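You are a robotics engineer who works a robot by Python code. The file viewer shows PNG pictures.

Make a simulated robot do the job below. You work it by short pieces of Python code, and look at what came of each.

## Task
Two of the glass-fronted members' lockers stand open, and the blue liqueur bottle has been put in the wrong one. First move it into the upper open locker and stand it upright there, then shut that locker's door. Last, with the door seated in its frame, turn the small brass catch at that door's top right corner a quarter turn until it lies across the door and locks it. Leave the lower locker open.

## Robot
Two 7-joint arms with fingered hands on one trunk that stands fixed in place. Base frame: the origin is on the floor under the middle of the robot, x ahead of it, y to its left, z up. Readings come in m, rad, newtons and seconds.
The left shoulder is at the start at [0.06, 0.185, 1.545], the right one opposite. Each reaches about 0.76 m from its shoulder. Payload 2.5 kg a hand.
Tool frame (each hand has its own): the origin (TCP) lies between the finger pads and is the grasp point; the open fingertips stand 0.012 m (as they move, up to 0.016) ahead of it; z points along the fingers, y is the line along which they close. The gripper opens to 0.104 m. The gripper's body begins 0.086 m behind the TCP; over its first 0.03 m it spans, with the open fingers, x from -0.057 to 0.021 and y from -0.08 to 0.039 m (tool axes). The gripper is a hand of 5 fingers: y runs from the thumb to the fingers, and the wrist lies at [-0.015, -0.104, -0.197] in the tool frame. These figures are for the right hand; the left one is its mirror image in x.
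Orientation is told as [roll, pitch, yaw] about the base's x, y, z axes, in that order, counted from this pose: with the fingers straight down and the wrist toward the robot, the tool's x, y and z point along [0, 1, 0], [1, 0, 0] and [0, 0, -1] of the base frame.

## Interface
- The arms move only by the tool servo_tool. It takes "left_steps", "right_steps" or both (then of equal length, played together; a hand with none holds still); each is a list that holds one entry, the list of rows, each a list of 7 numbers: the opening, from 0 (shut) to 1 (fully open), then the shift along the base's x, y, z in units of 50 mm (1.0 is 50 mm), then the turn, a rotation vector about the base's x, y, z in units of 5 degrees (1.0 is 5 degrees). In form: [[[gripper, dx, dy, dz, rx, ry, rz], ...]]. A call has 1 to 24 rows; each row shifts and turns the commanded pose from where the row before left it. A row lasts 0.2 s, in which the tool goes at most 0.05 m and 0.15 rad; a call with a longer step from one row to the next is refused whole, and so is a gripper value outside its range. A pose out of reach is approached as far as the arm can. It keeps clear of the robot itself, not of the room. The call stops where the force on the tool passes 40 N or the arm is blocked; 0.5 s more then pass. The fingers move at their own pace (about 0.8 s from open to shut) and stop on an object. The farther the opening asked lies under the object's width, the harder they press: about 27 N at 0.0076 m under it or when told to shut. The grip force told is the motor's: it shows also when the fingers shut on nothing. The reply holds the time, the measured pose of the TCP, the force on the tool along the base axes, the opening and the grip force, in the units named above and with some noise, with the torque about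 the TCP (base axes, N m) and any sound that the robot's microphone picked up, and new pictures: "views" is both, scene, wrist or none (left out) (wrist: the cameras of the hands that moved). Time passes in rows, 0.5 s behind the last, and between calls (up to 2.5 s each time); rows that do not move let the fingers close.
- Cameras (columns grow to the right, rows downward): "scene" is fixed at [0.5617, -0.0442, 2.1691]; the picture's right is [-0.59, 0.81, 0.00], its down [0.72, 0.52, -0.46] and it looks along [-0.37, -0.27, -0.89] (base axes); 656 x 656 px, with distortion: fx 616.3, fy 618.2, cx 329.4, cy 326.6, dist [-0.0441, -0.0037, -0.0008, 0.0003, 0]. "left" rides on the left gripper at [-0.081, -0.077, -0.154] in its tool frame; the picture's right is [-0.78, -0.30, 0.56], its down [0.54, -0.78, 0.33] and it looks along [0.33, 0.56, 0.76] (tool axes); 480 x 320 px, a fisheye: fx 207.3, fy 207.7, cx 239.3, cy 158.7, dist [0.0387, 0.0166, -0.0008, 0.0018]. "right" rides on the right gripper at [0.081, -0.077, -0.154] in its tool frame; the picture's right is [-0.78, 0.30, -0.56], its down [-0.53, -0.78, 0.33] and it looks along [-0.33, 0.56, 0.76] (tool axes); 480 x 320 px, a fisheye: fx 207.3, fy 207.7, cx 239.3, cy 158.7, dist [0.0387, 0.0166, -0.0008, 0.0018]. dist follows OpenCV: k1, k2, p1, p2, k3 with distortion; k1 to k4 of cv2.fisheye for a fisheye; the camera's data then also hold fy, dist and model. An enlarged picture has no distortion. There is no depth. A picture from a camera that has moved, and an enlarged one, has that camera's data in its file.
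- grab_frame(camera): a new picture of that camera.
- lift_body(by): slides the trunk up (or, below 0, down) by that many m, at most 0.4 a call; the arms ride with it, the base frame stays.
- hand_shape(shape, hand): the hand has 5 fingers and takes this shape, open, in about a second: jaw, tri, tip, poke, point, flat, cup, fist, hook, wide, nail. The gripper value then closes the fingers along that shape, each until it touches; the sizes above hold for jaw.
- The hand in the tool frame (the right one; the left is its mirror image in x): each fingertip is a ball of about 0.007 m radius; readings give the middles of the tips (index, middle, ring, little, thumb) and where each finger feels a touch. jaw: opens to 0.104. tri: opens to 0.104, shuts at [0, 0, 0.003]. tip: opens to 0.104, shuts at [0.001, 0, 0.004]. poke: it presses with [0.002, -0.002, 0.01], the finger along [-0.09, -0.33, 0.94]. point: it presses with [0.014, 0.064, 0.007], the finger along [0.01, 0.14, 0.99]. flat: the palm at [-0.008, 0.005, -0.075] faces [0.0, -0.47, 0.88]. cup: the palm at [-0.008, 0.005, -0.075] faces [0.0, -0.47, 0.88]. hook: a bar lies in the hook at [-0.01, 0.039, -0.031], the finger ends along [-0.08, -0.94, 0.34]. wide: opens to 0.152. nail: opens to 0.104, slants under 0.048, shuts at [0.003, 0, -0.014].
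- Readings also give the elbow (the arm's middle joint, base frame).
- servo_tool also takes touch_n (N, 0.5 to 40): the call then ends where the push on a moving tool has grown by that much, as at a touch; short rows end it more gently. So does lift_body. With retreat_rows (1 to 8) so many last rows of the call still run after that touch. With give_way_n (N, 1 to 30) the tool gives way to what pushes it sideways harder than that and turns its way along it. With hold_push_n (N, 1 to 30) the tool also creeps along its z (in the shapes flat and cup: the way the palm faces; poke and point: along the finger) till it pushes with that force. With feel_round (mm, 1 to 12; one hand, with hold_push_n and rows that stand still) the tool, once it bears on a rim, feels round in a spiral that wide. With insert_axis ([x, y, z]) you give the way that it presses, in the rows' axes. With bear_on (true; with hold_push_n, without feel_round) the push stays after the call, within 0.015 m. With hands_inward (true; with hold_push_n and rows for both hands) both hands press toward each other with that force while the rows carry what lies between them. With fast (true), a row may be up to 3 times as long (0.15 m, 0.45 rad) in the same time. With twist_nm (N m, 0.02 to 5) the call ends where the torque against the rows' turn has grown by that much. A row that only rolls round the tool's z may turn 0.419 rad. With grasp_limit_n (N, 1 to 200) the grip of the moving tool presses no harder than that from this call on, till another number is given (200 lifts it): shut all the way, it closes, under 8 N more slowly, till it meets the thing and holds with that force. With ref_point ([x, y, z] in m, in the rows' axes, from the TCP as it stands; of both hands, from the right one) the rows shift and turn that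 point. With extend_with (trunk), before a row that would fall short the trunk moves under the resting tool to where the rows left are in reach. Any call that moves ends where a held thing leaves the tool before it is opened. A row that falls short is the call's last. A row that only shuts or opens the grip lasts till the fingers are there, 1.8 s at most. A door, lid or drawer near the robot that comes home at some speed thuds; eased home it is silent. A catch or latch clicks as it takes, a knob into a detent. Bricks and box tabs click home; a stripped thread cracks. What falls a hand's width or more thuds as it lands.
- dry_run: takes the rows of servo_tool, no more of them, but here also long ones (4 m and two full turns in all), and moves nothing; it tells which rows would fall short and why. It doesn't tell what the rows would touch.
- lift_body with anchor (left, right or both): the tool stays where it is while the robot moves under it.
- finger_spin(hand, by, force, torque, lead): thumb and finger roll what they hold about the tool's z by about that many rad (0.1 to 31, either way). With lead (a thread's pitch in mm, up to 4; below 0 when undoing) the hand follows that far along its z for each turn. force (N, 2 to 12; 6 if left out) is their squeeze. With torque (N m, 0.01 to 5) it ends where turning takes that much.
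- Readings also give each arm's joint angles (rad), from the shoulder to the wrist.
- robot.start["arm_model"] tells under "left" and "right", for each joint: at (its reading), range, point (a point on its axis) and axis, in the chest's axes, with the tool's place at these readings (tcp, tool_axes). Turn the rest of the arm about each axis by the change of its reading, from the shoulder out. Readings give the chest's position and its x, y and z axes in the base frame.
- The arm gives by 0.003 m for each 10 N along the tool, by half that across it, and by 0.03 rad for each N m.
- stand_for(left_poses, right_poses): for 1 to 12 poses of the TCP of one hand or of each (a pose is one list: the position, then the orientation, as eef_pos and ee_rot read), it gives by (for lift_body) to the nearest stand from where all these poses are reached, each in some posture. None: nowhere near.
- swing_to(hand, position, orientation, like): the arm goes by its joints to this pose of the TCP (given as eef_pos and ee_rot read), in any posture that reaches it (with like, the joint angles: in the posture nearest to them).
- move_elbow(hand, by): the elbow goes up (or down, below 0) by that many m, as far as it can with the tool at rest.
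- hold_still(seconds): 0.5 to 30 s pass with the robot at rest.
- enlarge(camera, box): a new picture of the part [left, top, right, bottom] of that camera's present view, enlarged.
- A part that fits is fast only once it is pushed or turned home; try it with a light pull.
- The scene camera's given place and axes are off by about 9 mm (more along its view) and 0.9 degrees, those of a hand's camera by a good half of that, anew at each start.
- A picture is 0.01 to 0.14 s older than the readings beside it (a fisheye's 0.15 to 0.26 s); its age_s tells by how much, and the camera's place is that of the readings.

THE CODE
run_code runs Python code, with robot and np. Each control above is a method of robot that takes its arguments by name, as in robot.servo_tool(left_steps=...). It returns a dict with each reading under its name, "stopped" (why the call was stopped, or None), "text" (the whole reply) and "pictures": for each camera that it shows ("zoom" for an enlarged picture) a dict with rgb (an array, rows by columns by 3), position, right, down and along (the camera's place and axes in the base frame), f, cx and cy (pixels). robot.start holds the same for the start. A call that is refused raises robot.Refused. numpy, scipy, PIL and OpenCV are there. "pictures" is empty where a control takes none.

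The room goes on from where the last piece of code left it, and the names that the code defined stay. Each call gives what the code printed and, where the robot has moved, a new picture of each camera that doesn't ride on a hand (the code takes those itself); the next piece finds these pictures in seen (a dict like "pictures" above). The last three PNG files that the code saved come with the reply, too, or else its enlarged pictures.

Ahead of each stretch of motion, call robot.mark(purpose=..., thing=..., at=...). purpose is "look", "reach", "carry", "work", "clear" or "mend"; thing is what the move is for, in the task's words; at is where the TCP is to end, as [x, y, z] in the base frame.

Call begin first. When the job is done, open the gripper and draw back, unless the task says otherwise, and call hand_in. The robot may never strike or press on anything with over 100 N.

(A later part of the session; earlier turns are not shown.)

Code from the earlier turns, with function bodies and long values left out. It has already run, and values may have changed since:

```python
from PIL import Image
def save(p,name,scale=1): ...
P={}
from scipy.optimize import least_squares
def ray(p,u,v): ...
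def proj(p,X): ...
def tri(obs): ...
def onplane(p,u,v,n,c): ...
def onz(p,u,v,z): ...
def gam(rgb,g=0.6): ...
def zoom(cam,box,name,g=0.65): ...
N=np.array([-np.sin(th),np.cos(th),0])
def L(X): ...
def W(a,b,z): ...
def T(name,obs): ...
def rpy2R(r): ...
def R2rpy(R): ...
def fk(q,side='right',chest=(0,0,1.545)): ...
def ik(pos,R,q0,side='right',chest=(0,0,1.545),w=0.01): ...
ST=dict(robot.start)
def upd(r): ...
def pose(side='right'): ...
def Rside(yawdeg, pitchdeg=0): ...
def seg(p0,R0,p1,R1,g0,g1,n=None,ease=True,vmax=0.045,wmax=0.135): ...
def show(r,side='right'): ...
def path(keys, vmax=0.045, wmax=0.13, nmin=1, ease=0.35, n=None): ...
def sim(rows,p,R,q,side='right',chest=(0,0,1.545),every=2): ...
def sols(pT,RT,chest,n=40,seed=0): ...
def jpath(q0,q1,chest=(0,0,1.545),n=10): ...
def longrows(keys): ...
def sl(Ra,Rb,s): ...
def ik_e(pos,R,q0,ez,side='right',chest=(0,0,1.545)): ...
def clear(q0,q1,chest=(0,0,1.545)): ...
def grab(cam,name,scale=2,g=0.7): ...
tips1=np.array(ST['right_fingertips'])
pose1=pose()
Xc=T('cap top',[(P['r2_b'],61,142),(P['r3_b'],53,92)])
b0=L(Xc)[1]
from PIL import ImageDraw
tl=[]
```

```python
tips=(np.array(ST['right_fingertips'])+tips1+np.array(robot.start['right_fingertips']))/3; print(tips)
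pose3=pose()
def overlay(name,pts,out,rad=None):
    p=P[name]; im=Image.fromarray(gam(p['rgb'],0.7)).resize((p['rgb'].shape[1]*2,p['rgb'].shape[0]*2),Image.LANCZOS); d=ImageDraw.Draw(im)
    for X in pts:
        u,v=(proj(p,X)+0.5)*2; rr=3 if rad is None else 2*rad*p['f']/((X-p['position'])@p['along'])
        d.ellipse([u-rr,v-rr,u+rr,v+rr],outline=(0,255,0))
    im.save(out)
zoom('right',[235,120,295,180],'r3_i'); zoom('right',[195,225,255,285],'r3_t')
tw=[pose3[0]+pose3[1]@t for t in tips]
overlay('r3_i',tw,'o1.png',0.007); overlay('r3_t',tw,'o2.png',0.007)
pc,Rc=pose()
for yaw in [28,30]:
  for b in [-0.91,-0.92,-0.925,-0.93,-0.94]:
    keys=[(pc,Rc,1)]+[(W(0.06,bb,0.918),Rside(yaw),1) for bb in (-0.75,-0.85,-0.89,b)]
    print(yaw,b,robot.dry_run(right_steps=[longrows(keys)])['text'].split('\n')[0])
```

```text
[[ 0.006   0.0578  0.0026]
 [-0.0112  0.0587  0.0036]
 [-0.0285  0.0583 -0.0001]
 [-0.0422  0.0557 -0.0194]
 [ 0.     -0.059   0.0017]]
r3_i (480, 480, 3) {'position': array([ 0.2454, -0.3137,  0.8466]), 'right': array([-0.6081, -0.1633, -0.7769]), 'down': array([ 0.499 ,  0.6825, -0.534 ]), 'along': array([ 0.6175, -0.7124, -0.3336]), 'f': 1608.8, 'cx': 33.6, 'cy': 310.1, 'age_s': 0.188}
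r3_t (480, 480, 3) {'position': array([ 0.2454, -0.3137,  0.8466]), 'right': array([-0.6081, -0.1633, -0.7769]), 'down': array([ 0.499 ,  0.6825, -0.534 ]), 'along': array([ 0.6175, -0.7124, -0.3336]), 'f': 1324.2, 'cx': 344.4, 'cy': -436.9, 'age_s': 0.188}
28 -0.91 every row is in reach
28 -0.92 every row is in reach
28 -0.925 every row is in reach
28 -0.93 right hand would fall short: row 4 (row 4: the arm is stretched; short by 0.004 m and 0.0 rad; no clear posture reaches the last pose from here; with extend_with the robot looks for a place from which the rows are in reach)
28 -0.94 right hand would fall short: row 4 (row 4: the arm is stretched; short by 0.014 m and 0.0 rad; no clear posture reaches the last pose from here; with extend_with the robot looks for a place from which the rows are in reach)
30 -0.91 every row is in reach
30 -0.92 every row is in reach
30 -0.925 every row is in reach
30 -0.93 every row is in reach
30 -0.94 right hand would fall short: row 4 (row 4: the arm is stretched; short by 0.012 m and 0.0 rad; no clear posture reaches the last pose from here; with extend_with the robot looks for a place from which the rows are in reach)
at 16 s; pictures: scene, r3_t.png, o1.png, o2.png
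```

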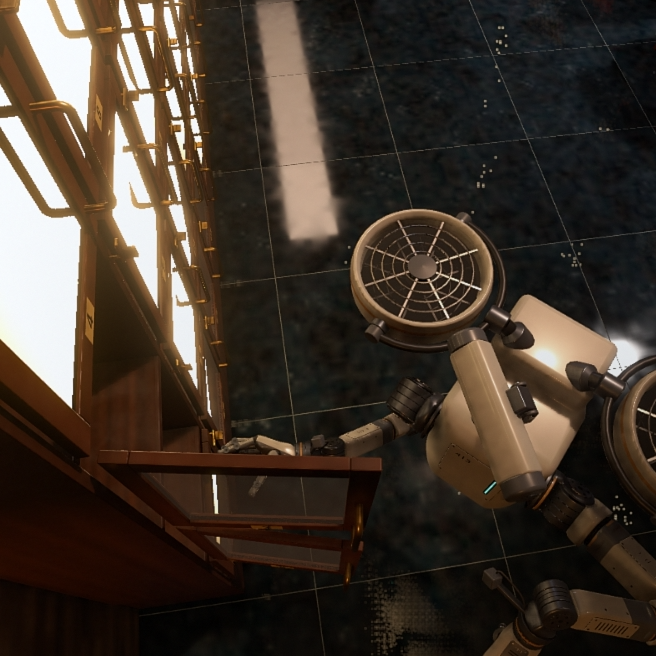

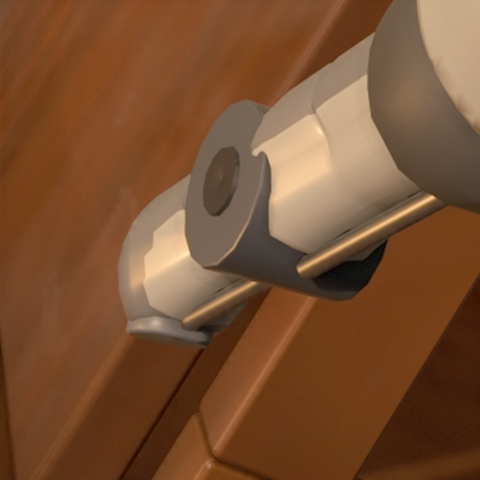

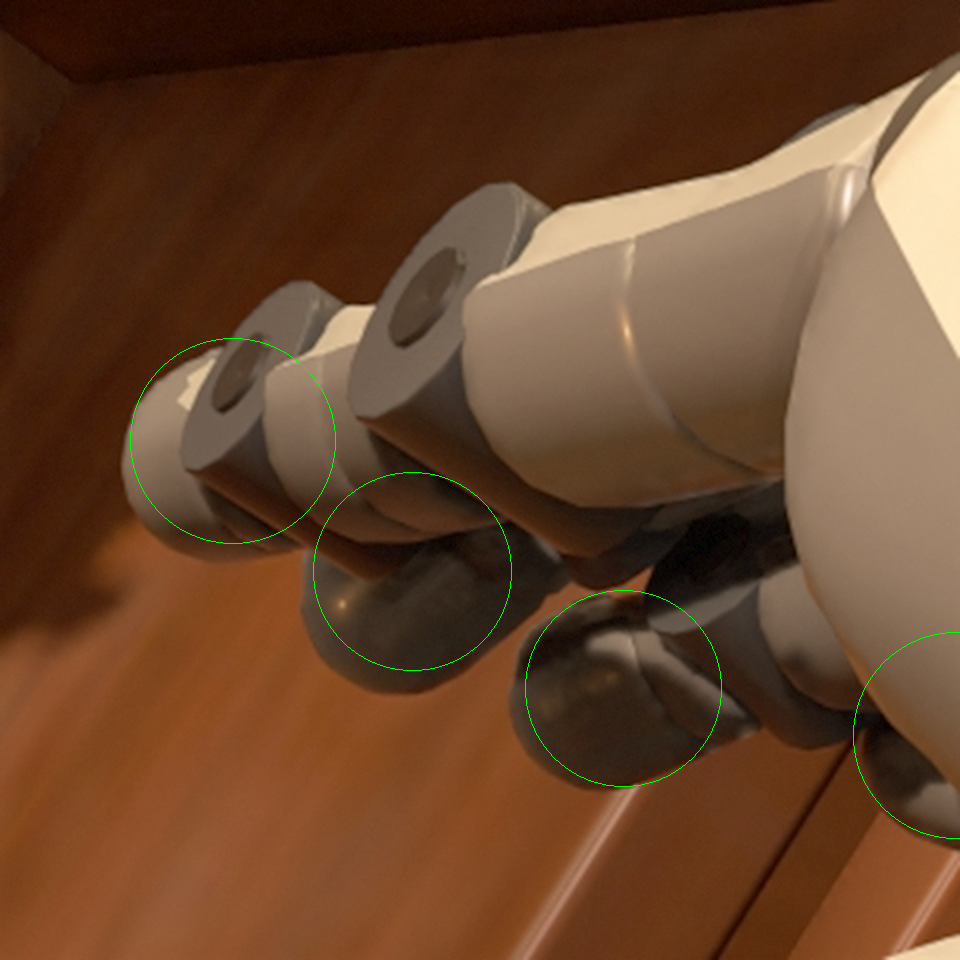

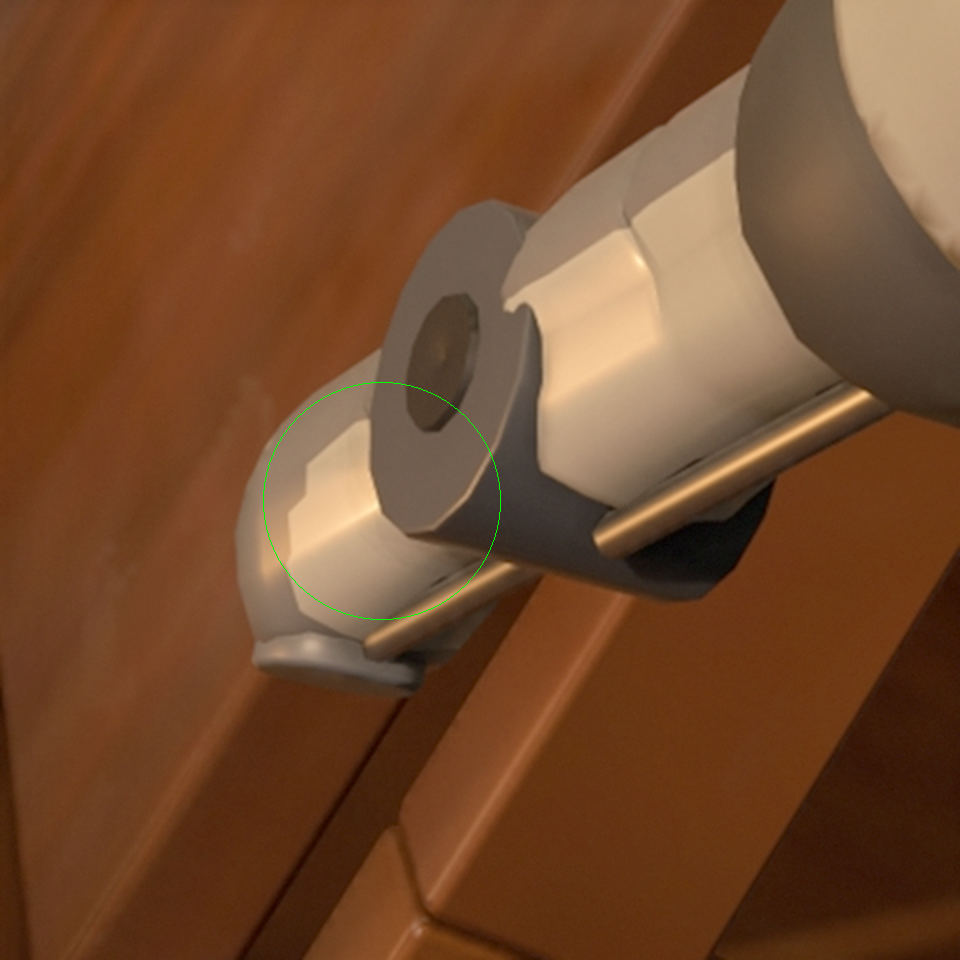

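```python
for z in [0.68,0.69]:
    print(z)
    for nm,pp,uv in [('back right',P['r3_sh'],(258,163)),('back right2',P['r3_b'],(471,247)),('back left',P['r3_sh'],(174,302)),('front left',P['r3_sh'],(186,425)),('right wall foot',P['r3_sh'],(358,153)),('front edge',P['r3_sh'],(335,226)),('bottle R',P['r3_b'],(451,318)),('bottle L',P['r3_b'],(402,385))]:
        print('  ',nm,L(onz(pp,*uv,z)))
for nm,uv in [('back right',(263,122)),('back left',(157,277)),('front right',(335,73)),('front left',(116,402))]:
    print(nm,L(onplane(P['r2_sh'],*uv,N,-0.675 if 'front' in nm else -0.99)))
T('lower catch wing top',[(P['r2_sh'],432,111),(P['s1_hand'],331,461)])
zoom('right',[200,230,260,310],'r3_fl',0.55)
zoom('right',[280,80,340,140],'r3_fr',0.55)
```

```text
0.68
   back right [ 0.1681 -1.0729  0.68  ]
   back right2 [ 0.1699 -1.0413  0.68  ]
   back left [-0.1799 -1.0088  0.68  ]
   front left [-0.1762 -0.6909  0.68  ]
   right wall foot [ 0.1775 -0.7001  0.68  ]
   front edge [ 0.086  -0.6576  0.68  ]
   bottle R [ 0.1001 -0.9687  0.68  ]
   bottle L [ 0.0339 -0.9792  0.68  ]
0.69
   back right [ 0.1605 -1.0323  0.69  ]
   back right2 [ 0.1621 -1.0025  0.69  ]
   back left [-0.1667 -0.972   0.69  ]
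   front left [-0.1632 -0.6732  0.69  ]
   right wall foot [ 0.1693 -0.6818  0.69  ]
   front edge [ 0.0833 -0.6419  0.69  ]
   bottle R [ 0.0965 -0.9344  0.69  ]
   bottle L [ 0.0343 -0.9442  0.69  ]
back right [ 0.1599 -0.99    1.0988]
back left [-0.1673 -0.99    1.0996]
front right [ 0.1695 -0.675   1.0974]
front left [-0.163  -0.675   1.0957]
lower catch wing top [ 0.3124 -0.576   1.0196] L [ 0.1743 -0.6317  1.0196] [0.0061 0.0061]
r3_fl (480, 480, 3) {'position': array([ 0.2454, -0.3137,  0.8466]), 'right': array([-0.6081, -0.1633, -0.7769]), 'down': array([ 0.499 ,  0.6825, -0.534 ]), 'along': array([ 0.6175, -0.7124, -0.3336]), 'f': 928.6, 'cx': 290.4, 'cy': -330.8, 'age_s': 0.188}
r3_fr (480, 480, 3) {'position': array([ 0.2454, -0.3137,  0.8466]), 'right': array([-0.6081, -0.1633, -0.7769]), 'down': array([ 0.499 ,  0.6825, -0.534 ]), 'along': array([ 0.6175, -0.7124, -0.3336]), 'f': 1382.0, 'cx': -275.6, 'cy': 597.8, 'age_s': 0.188}
at 16 s; pictures: r3_fl.png, r3_fr.png
```

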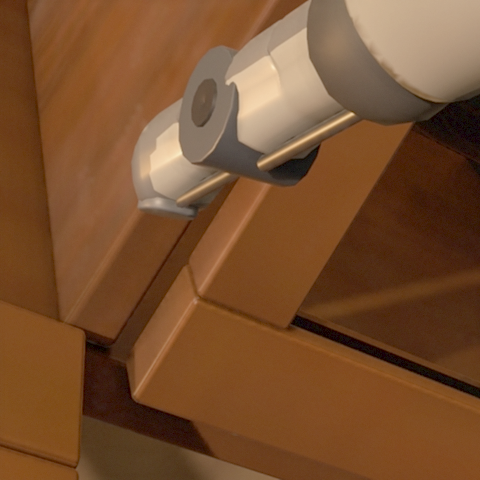

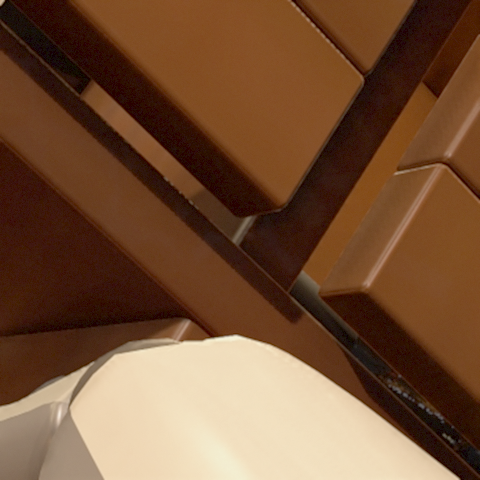

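```python
pc,Rc=pose()
pT,RT=W(0.060,-0.80,0.84),Rside(24)
keys=[(pc,Rc,1),(W(0.042,-0.67,0.82),Rside(28),1),(pT,RT,1)]
rows=path(keys,vmax=0.035); print(len(rows),robot.dry_run(right_steps=[rows])['text'].split('\n')[0])
robot.mark(purpose='reach',thing='blue liqueur bottle',at=[float(v) for v in W(0.065,-0.925,0.84)])
r=robot.servo_tool(right_steps=[rows]); show(r)
if not r['stopped']:
    r=robot.lift_body(by=0.835-ST['chest position'][2],anchor='right'); show(r)
grab('right','r4');
```

```text
10 every row is in reach
stopped None | L [ 0.0603 -0.7996  0.8397] rpy [1.574, 0.0, -1.949] F(L) [-0.1414  0.0027  0.6   ] T [-0.01, -0.02, 0.02] gap 0.1041 gf 0.0
 q [0.372, 0.572, 0.424, 1.503, -0.569, -0.744, 2.351] elbow L [ 0.1205 -0.3527  0.7145] chest [-0.0001, 0.0004, 0.9146]
  > right joints allow a turn about the tool's z of: [3.491, -0.873]
stopped None | L [ 0.0599 -0.7996  0.8399] rpy [1.573, -0.001, -1.96] F(L) [-1.2753 -0.117  -0.6   ] T [-0.01, -0.01, 0.0] gap 0.1041 gf 0.0
 q [0.52, 0.688, 0.356, 1.56, -0.408, -0.927, 2.192] elbow L [ 0.1219 -0.3842  0.667 ] chest [0.0007, 0.0007, 0.8373]
at 20 s; pictures: scene, r4.png
```

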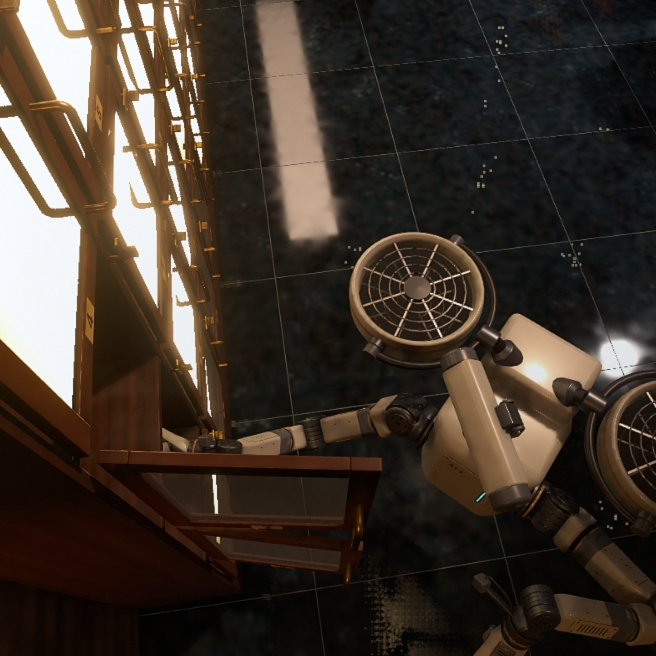

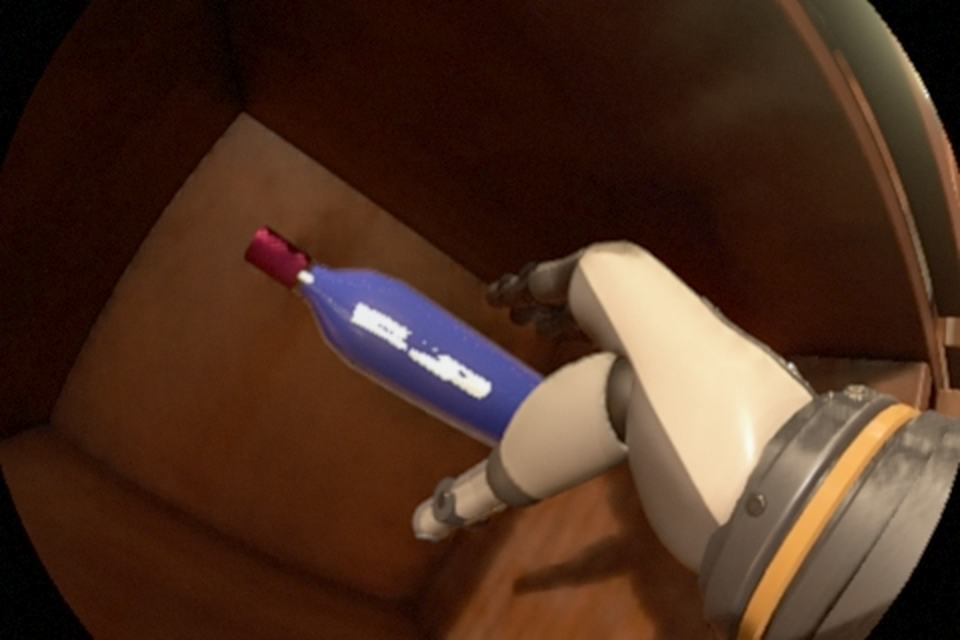

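```python
zoom('right',[115,90,275,250],'r4_b',0.6)
```

```text
r4_b (480, 480, 3) {'position': array([ 0.3971, -0.4867,  0.9206]), 'right': array([-0.6265, -0.0637, -0.7768]), 'down': array([ 0.6029,  0.5919, -0.5349]), 'along': array([ 0.4939, -0.8034, -0.3325]), 'f': 528.7, 'cx': 380.2, 'cy': 202.5, 'age_s': 0.192}
at 20 s; pictures: r4_b.png
```

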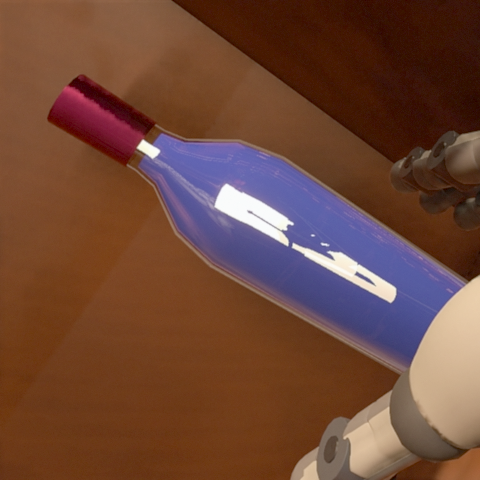

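```python
Xc=T('cap top',[(P['r2_b'],61,142),(P['r3_b'],53,90),(P['r4_b'],64.5,96)])
T('cap bot',[(P['r2_b'],132.5,192.5),(P['r3_b'],116.5,135),(P['r4_b'],140.5,145)])
edges=[('r4_b',281,158,1),('r4_b',466,281,1),('r4_b',212,267,-1),('r4_b',401,374,-1),('r3_b',243,156,1),('r3_b',447,302,1),('r3_b',180,246,-1),('r3_b',390,384,-1),('r2_b',190,322,-1),('r2_b',278,380,-1),('r2_b',330,237,1),('r2_b',410,298,1)]
def res(x):
    out=[]
    for nm,u,v,s in edges:
        o,d=ray(P[nm],u,v); o=L(o); d=L(d); dd=d[:2]/np.linalg.norm(d[:2]); nr=np.array([-dd[1],dd[0]])
        out.append((o[:2]-x[:2])@nr-s*x[2])
    return np.array(out)
s=least_squares(res,[0.066,-0.94,0.037]); print(s.x,s.fun*1000)
for uv in [(281,158),(212,267),(240,141),(175,232)]: print(L(onplane(P['r4_b'],*uv,N,-0.94)))
print('back right top',L(onplane(P['r4'],244/2,113/2,N,-0.99)),L(onplane(P['r4_b'],390,160,N,-0.99)),'front right foot',L(onz(P['r4'],925/2,365/2,0.69)))
pc,Rc=pose()
for yaw in [24,28,32]:
  for b in [-0.922,-0.926,-0.93]:
    keys=[(pc,Rc,1),(W(0.068,-0.87,0.84),Rside(24),1),(W(0.068,-0.905,0.84),Rside((24+yaw)/2),1),(W(0.065,b,0.84),Rside(yaw),1)]
    print(yaw,b,robot.dry_run(right_steps=[path(keys,vmax=0.02)])['text'].split('\n')[0])
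```

```text
cap top [ 0.6011 -0.724   0.9851] L [ 0.0689 -0.9385  0.9851] [0.0025 0.0004 0.0029]
cap bot [ 0.5999 -0.7214  0.942 ] L [ 0.068  -0.9357  0.942 ] [0.0024 0.0006 0.0027]
[ 0.067  -0.9232  0.0359] [ 1.3808  1.955   3.332   2.733  -0.4854  0.0143 -0.2193 -0.7224 -2.3884
 -2.7147 -0.6911 -2.1534]
[ 0.1079 -0.94    0.8759]
[ 0.0334 -0.94    0.8753]
[ 0.1028 -0.94    0.9009]
[ 0.0401 -0.94    0.9028]
back right top [ 0.1624 -0.99    1.0761] [ 0.1621 -0.99    0.7997] front right foot [ 0.1689 -0.6655  0.69  ]
24 -0.922 every row is in reach
24 -0.926 every row is in reach
24 -0.93 right hand would fall short: row 9 (row 9: the arm is stretched; short by 0.004 m and 0.0 rad; no clear posture reaches the last pose from here; with extend_with the robot looks for a place from which the rows are in reach)
28 -0.922 every row is in reach
28 -0.926 every row is in reach
28 -0.93 every row is in reach
32 -0.922 every row is in reach
32 -0.926 every row is in reach
32 -0.93 every row is in reach
at 20 s; pictures: scene
```

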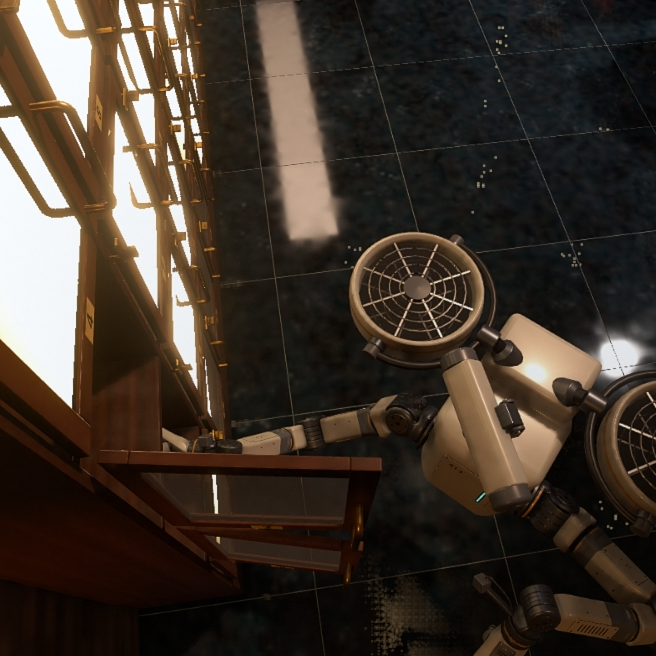

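```python
pc,Rc=pose()
pT=W(0.073,-0.925,0.84)
keys=[(pc,Rc,1),(W(0.072,-0.865,0.84),Rside(23),1),(W(0.073,-0.905,0.84),Rside(24),1),(pT,Rside(27),1)]
rows=path(keys,vmax=0.02); print(len(rows),robot.dry_run(right_steps=[rows])['text'].split('\n')[0])
robot.mark(purpose='reach',thing='blue liqueur bottle',at=[float(v) for v in pT])
r=robot.servo_tool(right_steps=[rows],touch_n=4); show(r)
grab('right','r5');
zoom('right',[120,100,320,300],'r5_b',0.6);
```

```text
9 every row is in reach
stopped None | L [ 0.0718 -0.925   0.8388] rpy [1.568, 0.0, -1.904] F(L) [ 0.5574 -0.435   0.2   ] T [0.03, -0.01, 0.01] gap 0.1041 gf 0.1
 q [1.285, 0.764, 0.147, 0.372, -0.859, -0.271, 2.464] elbow L [ 0.081  -0.4421  0.8003] chest [0.0007, 0.0008, 0.8373]
  > right joints allow a turn about the tool's z of: [0.349, 0.0]
r5_b (480, 480, 3) {'position': array([ 0.468 , -0.5934,  0.9208]), 'right': array([-0.6243, -0.0979, -0.775 ]), 'down': array([ 0.5658,  0.6274, -0.5351]), 'along': array([ 0.5385, -0.7726, -0.3363]), 'f': 392.6, 'cx': 293.6, 'cy': 129.2, 'age_s': 0.207}
at 26 s; pictures: scene, r5.png, r5_b.png
```

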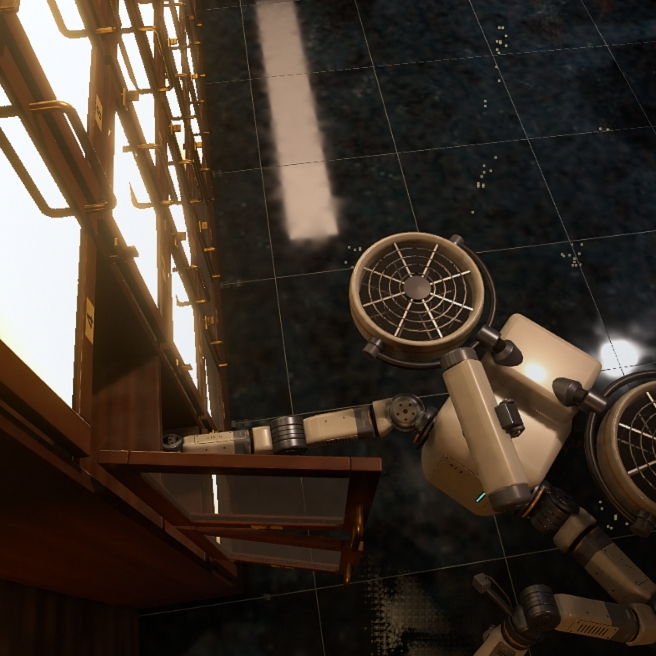

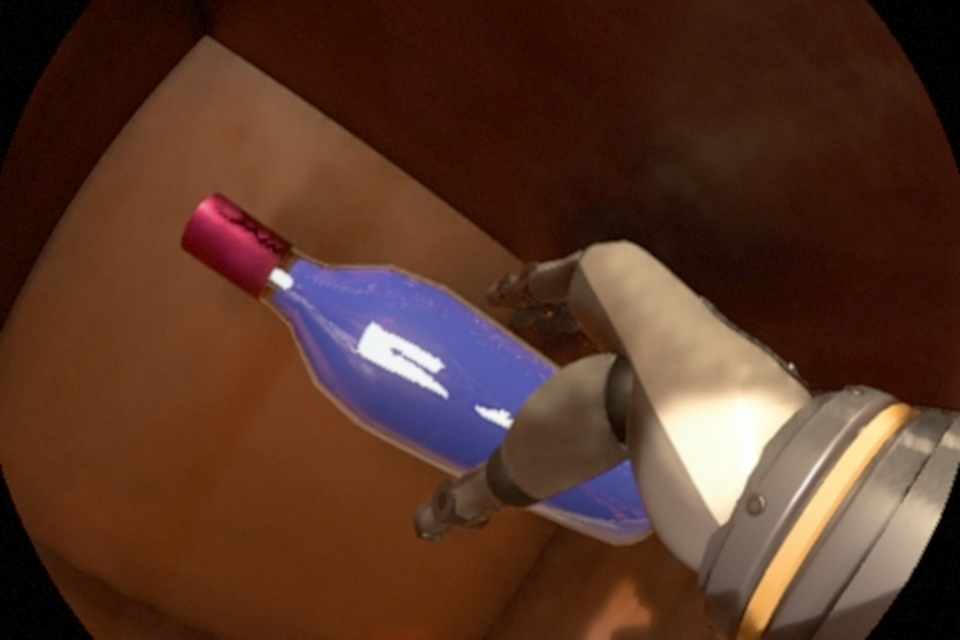

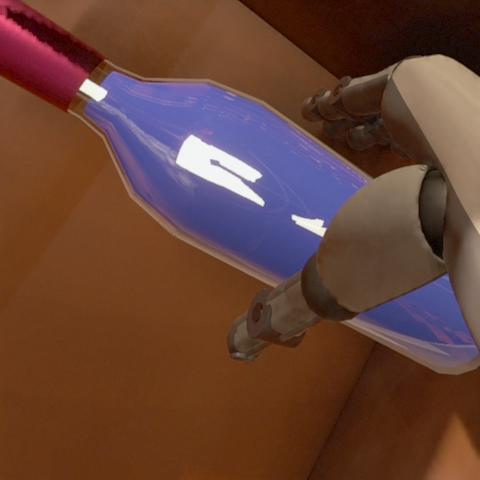

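```python
Xc=T('cap top',[(P['r2_b'],61,142),(P['r3_b'],53,90),(P['r4_b'],64.5,96),(P['r5'],199/2,219/2)])
T('cap bot',[(P['r2_b'],132.5,192.5),(P['r3_b'],116.5,135),(P['r4_b'],140.5,145),(P['r5_b'],87,85)])
e5=[('r5_b',268,103,1),('r5_b',372,177,1),('r5_b',173,235,-1),('r5_b',272,286,-1),('r5_b',430,369,-1)]
for ee in [edges+e5, edges[:4]+e5]:
    old=edges; edges=ee; s=least_squares(res,[0.066,-0.94,0.037]); edges=old; print(s.x,(s.fun*1000).round(1))
old=edges; edges=e5
pc,Rc=pose()
for rad in [0.036,0.037,0.038]:
    s=least_squares(lambda x:res(np.r_[x,rad]),[0.066,-0.94]); print(rad,s.x,'tool',Rc.T@(W(*s.x,0.84)-pc))
edges=old
print('tool',Rc.T@(Xc-pc))
```

```text
cap top [ 0.601  -0.7243  0.9851] L [ 0.0692 -0.9386  0.9851] [0.0028 0.0007 0.0026 0.0009]
cap bot [ 0.5998 -0.7218  0.9421] L [ 0.0683 -0.936   0.9421] [0.0027 0.0008 0.0024 0.0011]
[ 0.0681 -0.9384  0.0373] [ 1.6  2.2  2.8  2.2 -1.2 -0.6 -0.2 -0.7 -2.4 -2.7 -1.4 -2.9  1.4  0.8
  1.1  0.7 -0.8]
[ 0.0694 -0.9256  0.0353] [ 0.1  0.7  0.3 -0.3 -0.1 -0.6  0.7  0.4 -1.1]
0.036 [ 0.0691 -0.9301] tool [ 0.0012 -0.0001  0.0057]
0.037 [ 0.0689 -0.935 ] tool [0.0012 0.002  0.0102]
0.038 [ 0.0688 -0.9399] tool [0.0012 0.0041 0.0146]
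tool [0.1464 0.0038 0.0128]
at 26 s; pictures: none, as the robot has not moved
```

```python
r=robot.servo_tool(right_steps=[[[0.78,0,0,0,0,0,0],[0.6,0,0,0,0,0,0],[0.0,0,0,0,0,0,0],[0,0,0,0,0,0,0]]]); show(r); print(r['right_fingertips'])
grab('right','r6');
```

```text
stopped None | L [ 0.0721 -0.9254  0.839 ] rpy [1.566, -0.002, -1.904] F(L) [2.7667 0.4419 1.1   ] T [-0.06, 0.05, 0.03] gap 0.0752 gf 27.3
 q [1.283, 0.764, 0.147, 0.372, -0.853, -0.271, 2.457] elbow L [ 0.0799 -0.4419  0.7994] chest [0.0006, 0.0006, 0.8373]
  > left_mean force: [0.02, -0.18, 0.04]
  > right_mean force: [-0.71, -0.94, 0.03]
  > right_touch: [[0.0061, 0.0405, 0.0043], [-0.011, 0.0398, 0.0037], [-0.0287, 0.0402, 0.0017], -, [-0.0005, -0.0329, 0.0036]]
  > right joints allow a turn about the tool's z of: [0.349, 0.0]
[[0.0058, 0.0441, 0.0042], [-0.0104, 0.0453, 0.0039], [-0.028, 0.0443, -0.0007], [-0.0431, 0.042, -0.0123], [0.0003, -0.0385, 0.0047]]
at 28 s; pictures: scene, r6.png
```

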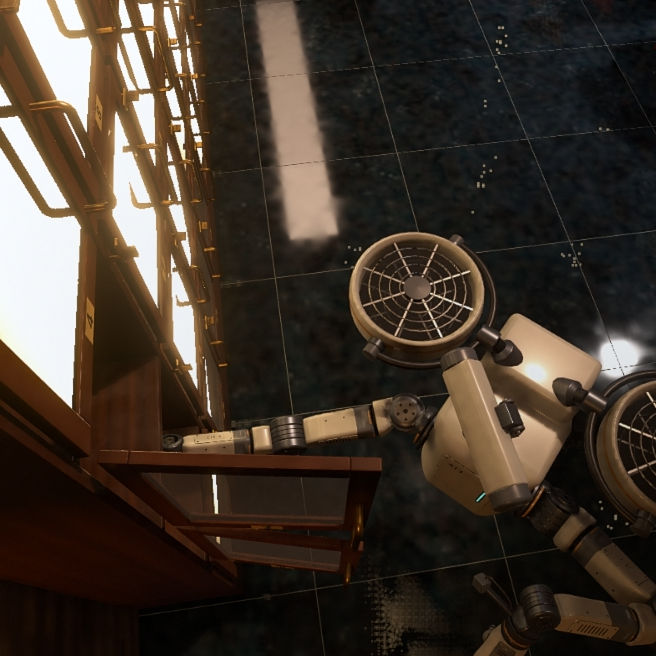

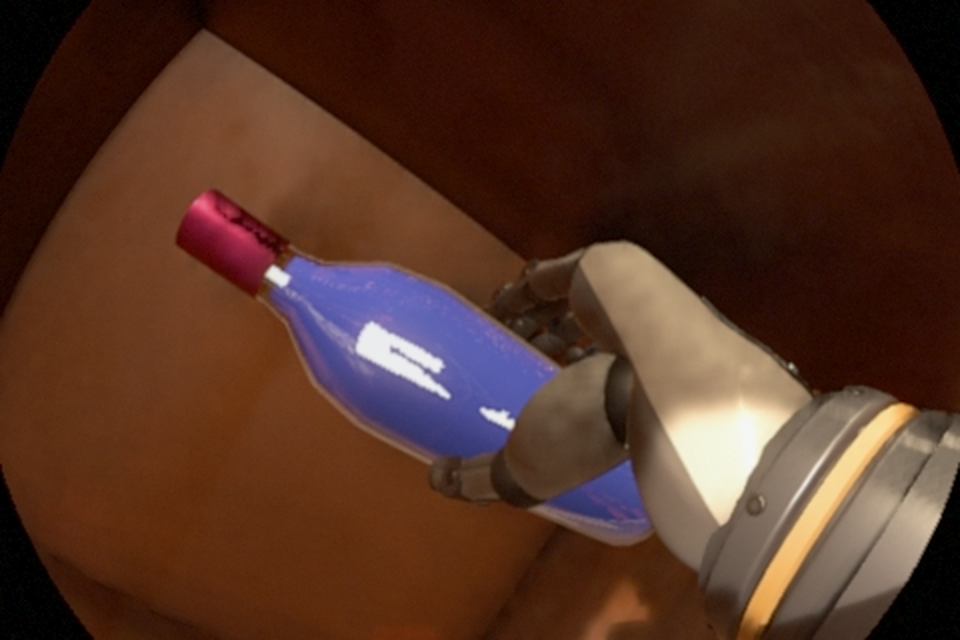

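```python
pc,Rc=pose(); pgrasp=pc.copy(); Rgrasp=Rc.copy()
keys=[(pc,Rc,0),(W(0.071,-0.921,0.853),Rside(27),0),(W(0.066,-0.885,0.864),Rside(27),0)]
rows=path(keys,vmax=0.011); print(len(rows),robot.dry_run(right_steps=[rows])['text'].split('\n')[0])
robot.mark(purpose='carry',thing='blue liqueur bottle',at=[float(v) for v in W(0.01,-0.80,1.247)])
r=robot.servo_tool(right_steps=[rows]); show(r); print(r['right_fingertips'])
grab('right','r7');
```

```text
7 every row is in reach
stopped None | L [ 0.0652 -0.8864  0.8658] rpy [1.566, 0.002, -1.896] F(L) [  0.1468   0.2801 -11.7   ] T [0.08, 0.07, 0.0] gap 0.0684 gf 27.1
 q [0.953, 0.78, 0.199, 0.967, -0.347, -0.611, 2.101] elbow L [ 0.0994 -0.4308  0.7413] chest [0.0007, -0.0008, 0.8355]
  > right_touch: [[0.0048, 0.0386, 0.0034], [-0.0119, 0.0388, 0.0035], [-0.0283, 0.0391, 0.0017], -, [-0.0018, -0.0341, 0.0044]]
  > right joints allow a turn about the tool's z of: [1.222, -0.524]
[[0.0053, 0.0431, 0.0039], [-0.012, 0.044, 0.0035], [-0.0285, 0.0431, 0.0], [-0.0431, 0.042, -0.0123], [-0.0008, -0.0391, 0.0043]]
at 30 s; pictures: scene, r7.png
```

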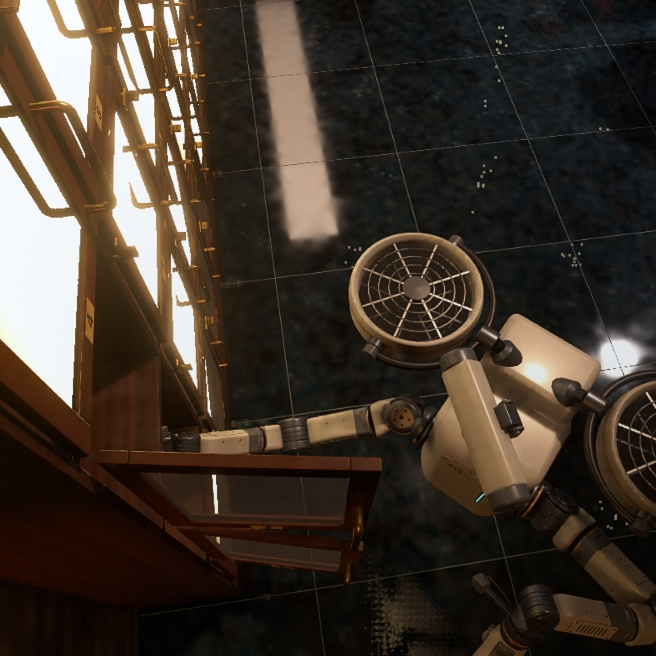

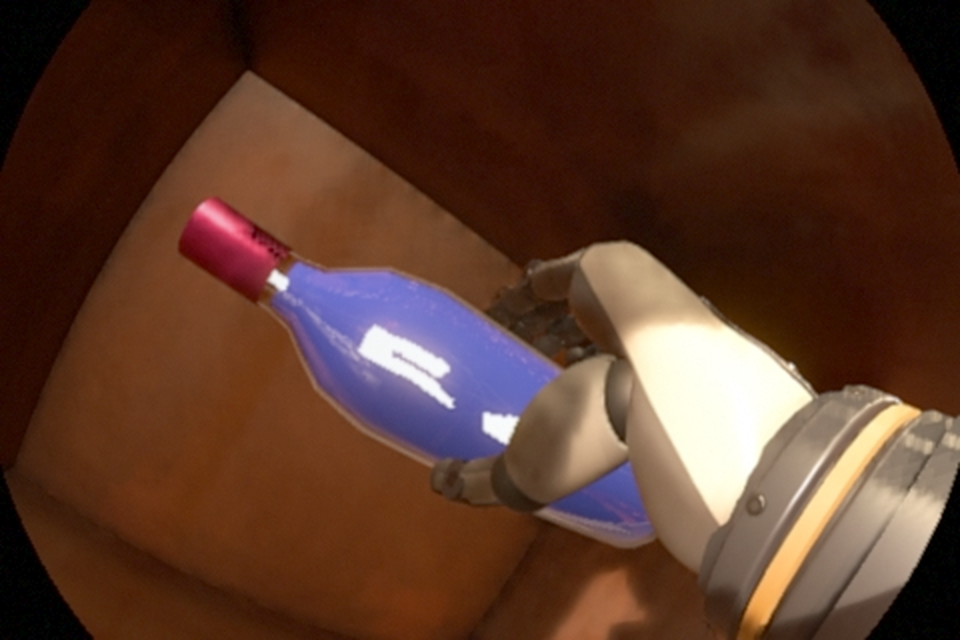

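```python
pc,Rc=pose()
keys=[(pc,Rc,0),(W(0.035,-0.74,0.868),Rside(26),0),(W(0.005,-0.592,0.868),Rside(24),0)]
rows=path(keys,vmax=0.028,ease=0.5); t=robot.dry_run(right_steps=[rows])['text'].split('\n')[0]; print(len(rows),t)
if t.startswith('every'):
    r=robot.servo_tool(right_steps=[rows]); show(r)
    grab('right','r8');
```

```text
17 every row is in reach
stopped None | L [ 0.0053 -0.5916  0.866 ] rpy [1.575, 0.001, -1.96] F(L) [  0.499    0.2026 -11.5   ] T [0.08, 0.14, 0.01] gap 0.0687 gf 27.2
 q [0.344, 0.469, 0.204, 2.457, -0.62, -1.602, 1.99] elbow L [ 0.1036 -0.3365  0.617 ] chest [0.0005, -0.0006, 0.8359]
  > right_touch: [[0.0048, 0.0389, 0.0037], [-0.0117, 0.0394, 0.0045], [-0.0288, 0.0386, 0.0024], -, [-0.0006, -0.0344, 0.0042]]
  > right joints allow a turn about the tool's z of: [4.887, -2.443]
at 35 s; pictures: scene, r8.png
```

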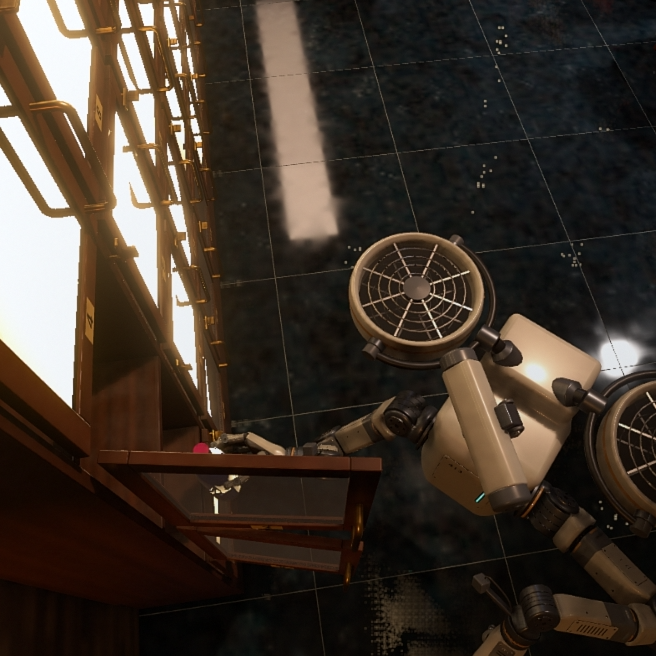

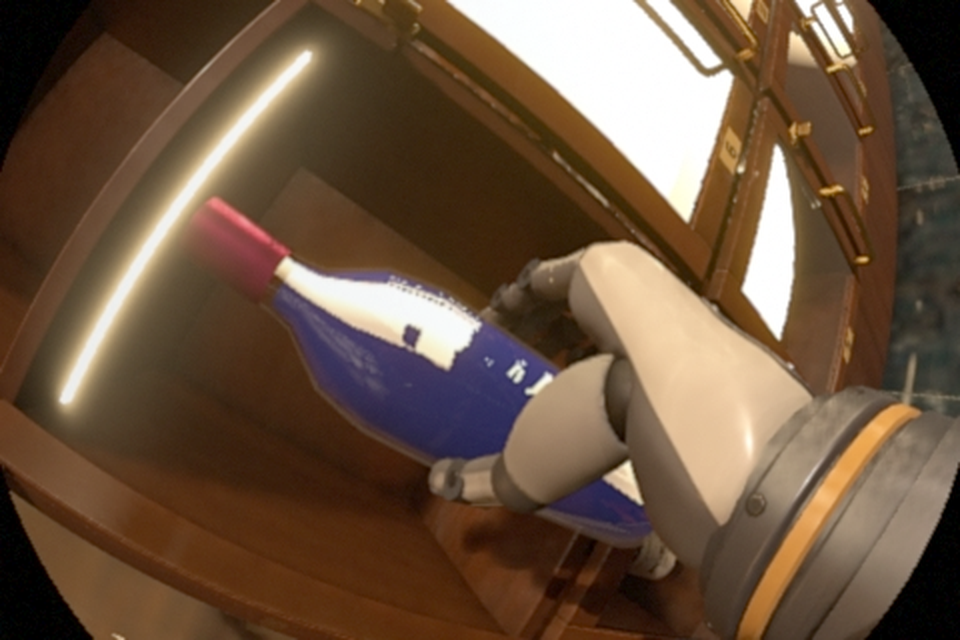

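```python
r=robot.lift_body(by=0.40); show(r)
grab('right','r9');
```

```text
stopped None | L [ 0.0062 -0.5914  1.2666] rpy [1.575, 0.001, -1.96] F(L) [ -0.1251   0.8511 -11.4   ] T [0.09, 0.08, 0.04] gap 0.0687 gf 27.0
 q [0.356, 0.482, 0.199, 2.456, -0.611, -1.616, 1.99] elbow L [ 0.1    -0.3403  1.0163] chest [-0.0006, -0.0013, 1.233]
  > right_touch: [[0.0045, 0.0391, 0.004], [-0.0119, 0.039, 0.0044], [-0.0287, 0.0395, 0.002], -, [-0.0011, -0.0342, 0.0038]]
at 41 s; pictures: scene, r9.png
```

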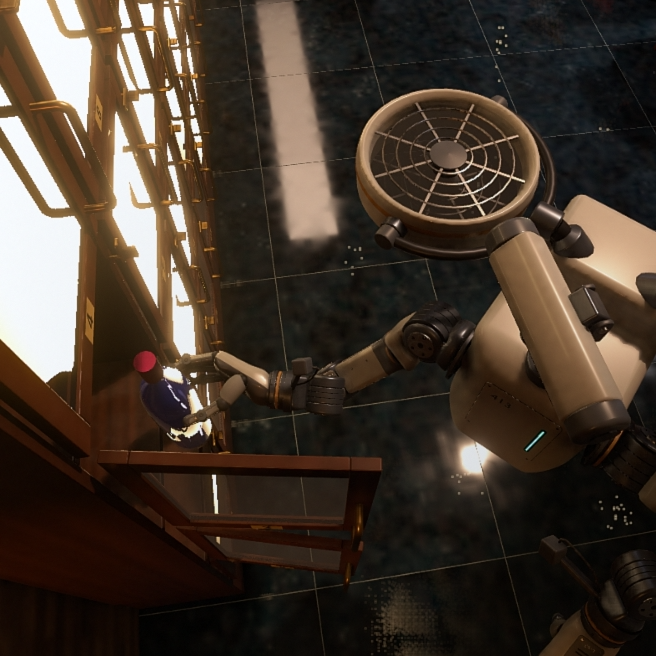

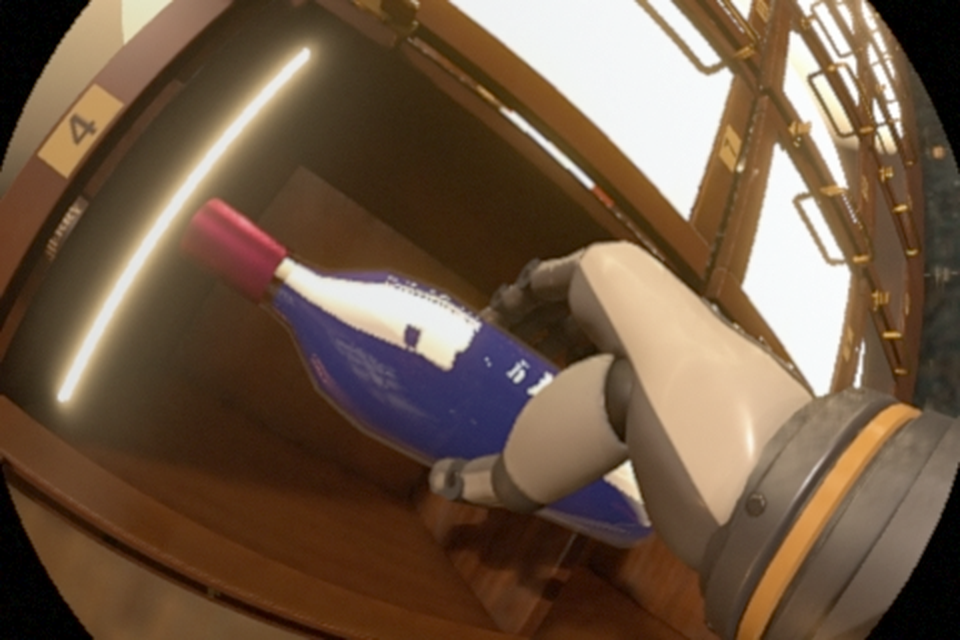

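```python
zoom('scene',[120,335,230,445],'s9',0.7); pose9=pose()
pc,Rc=pose()
keys=[(pc,Rc,0),(W(0.008,-0.70,1.271),Rside(25),0),(W(0.010,-0.785,1.266),Rside(26),0),(W(0.010,-0.805,1.254),Rside(26),0)]
rows=path(keys,vmax=0.026,ease=0.6); t=robot.dry_run(right_steps=[rows])['text'].split('\n')[0]; print(len(rows),t)
robot.mark(purpose='carry',thing='blue liqueur bottle',at=[float(v) for v in W(0.01,-0.805,1.242)])
r=robot.servo_tool(right_steps=[rows]); show(r)
if not r['stopped']:
    r=robot.servo_tool(right_steps=[[[0,0,0,-0.05,0,0,0]]*9],touch_n=7); show(r)
grab('right','r10');
```

```text
s9 (656, 656, 3) {'position': array([ 0.5617, -0.0442,  2.1691]), 'right': array([-0.5888,  0.8083,  0.    ]), 'down': array([ 0.7177,  0.5229, -0.4599]), 'along': array([-0.3717, -0.2708, -0.888 ]), 'f': 3628.4, 'cx': 1241.9, 'cy': -47.0, 'age_s': 0.088}
14 every row is in reach
stopped None | L [ 0.01   -0.8045  1.2534] rpy [1.568, 0.005, -1.925] F(L) [  0.1441   0.1387 -12.3   ] T [0.06, 0.09, 0.0] gap 0.0641 gf 27.0
 q [0.667, 0.637, 0.237, 1.508, -0.459, -0.962, 2.185] elbow L [ 0.0928 -0.3947  1.0818] chest [0.0004, 0.0001, 1.2343]
  > right_touch: [[0.005, 0.0385, 0.0048], [-0.0121, 0.0398, 0.0034], [-0.0277, 0.0391, 0.001], -, [-0.0013, -0.0345, 0.0036]]
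  > right joints allow a turn about the tool's z of: [3.491, -1.396]
stopped stopped in row 9 (right hand): the force on the tool changed by as much as was asked; the commanded pose now lies on the row's line, as far along as the tool got | L [ 0.0112 -0.8041  1.2411] rpy [1.572, -0.004, -1.927] F(L) [ 0.8143  1.8939 -6.    ] T [0.01, 0.11, -0.02] gap 0.0641 gf 26.9
 q [0.628, 0.618, 0.257, 1.511, -0.49, -0.932, 2.208] elbow L [ 0.0953 -0.3903  1.0709] chest [0.0008, 0.0007, 1.2341]
  > right_touch: [[0.0059, 0.0392, 0.0041], [-0.0112, 0.0392, 0.0039], [-0.0284, 0.0388, 0.0021], -, [0.0005, -0.0354, 0.0034]]
  > right joints allow a turn about the tool's z of: [3.491, -1.396]
  > stopped in row 9 (right hand): the force on the tool changed by as much as was asked; the commanded pose now lies on the row's line, as far along as the tool got
at 47 s; pictures: scene, s9.png, r10.png
```

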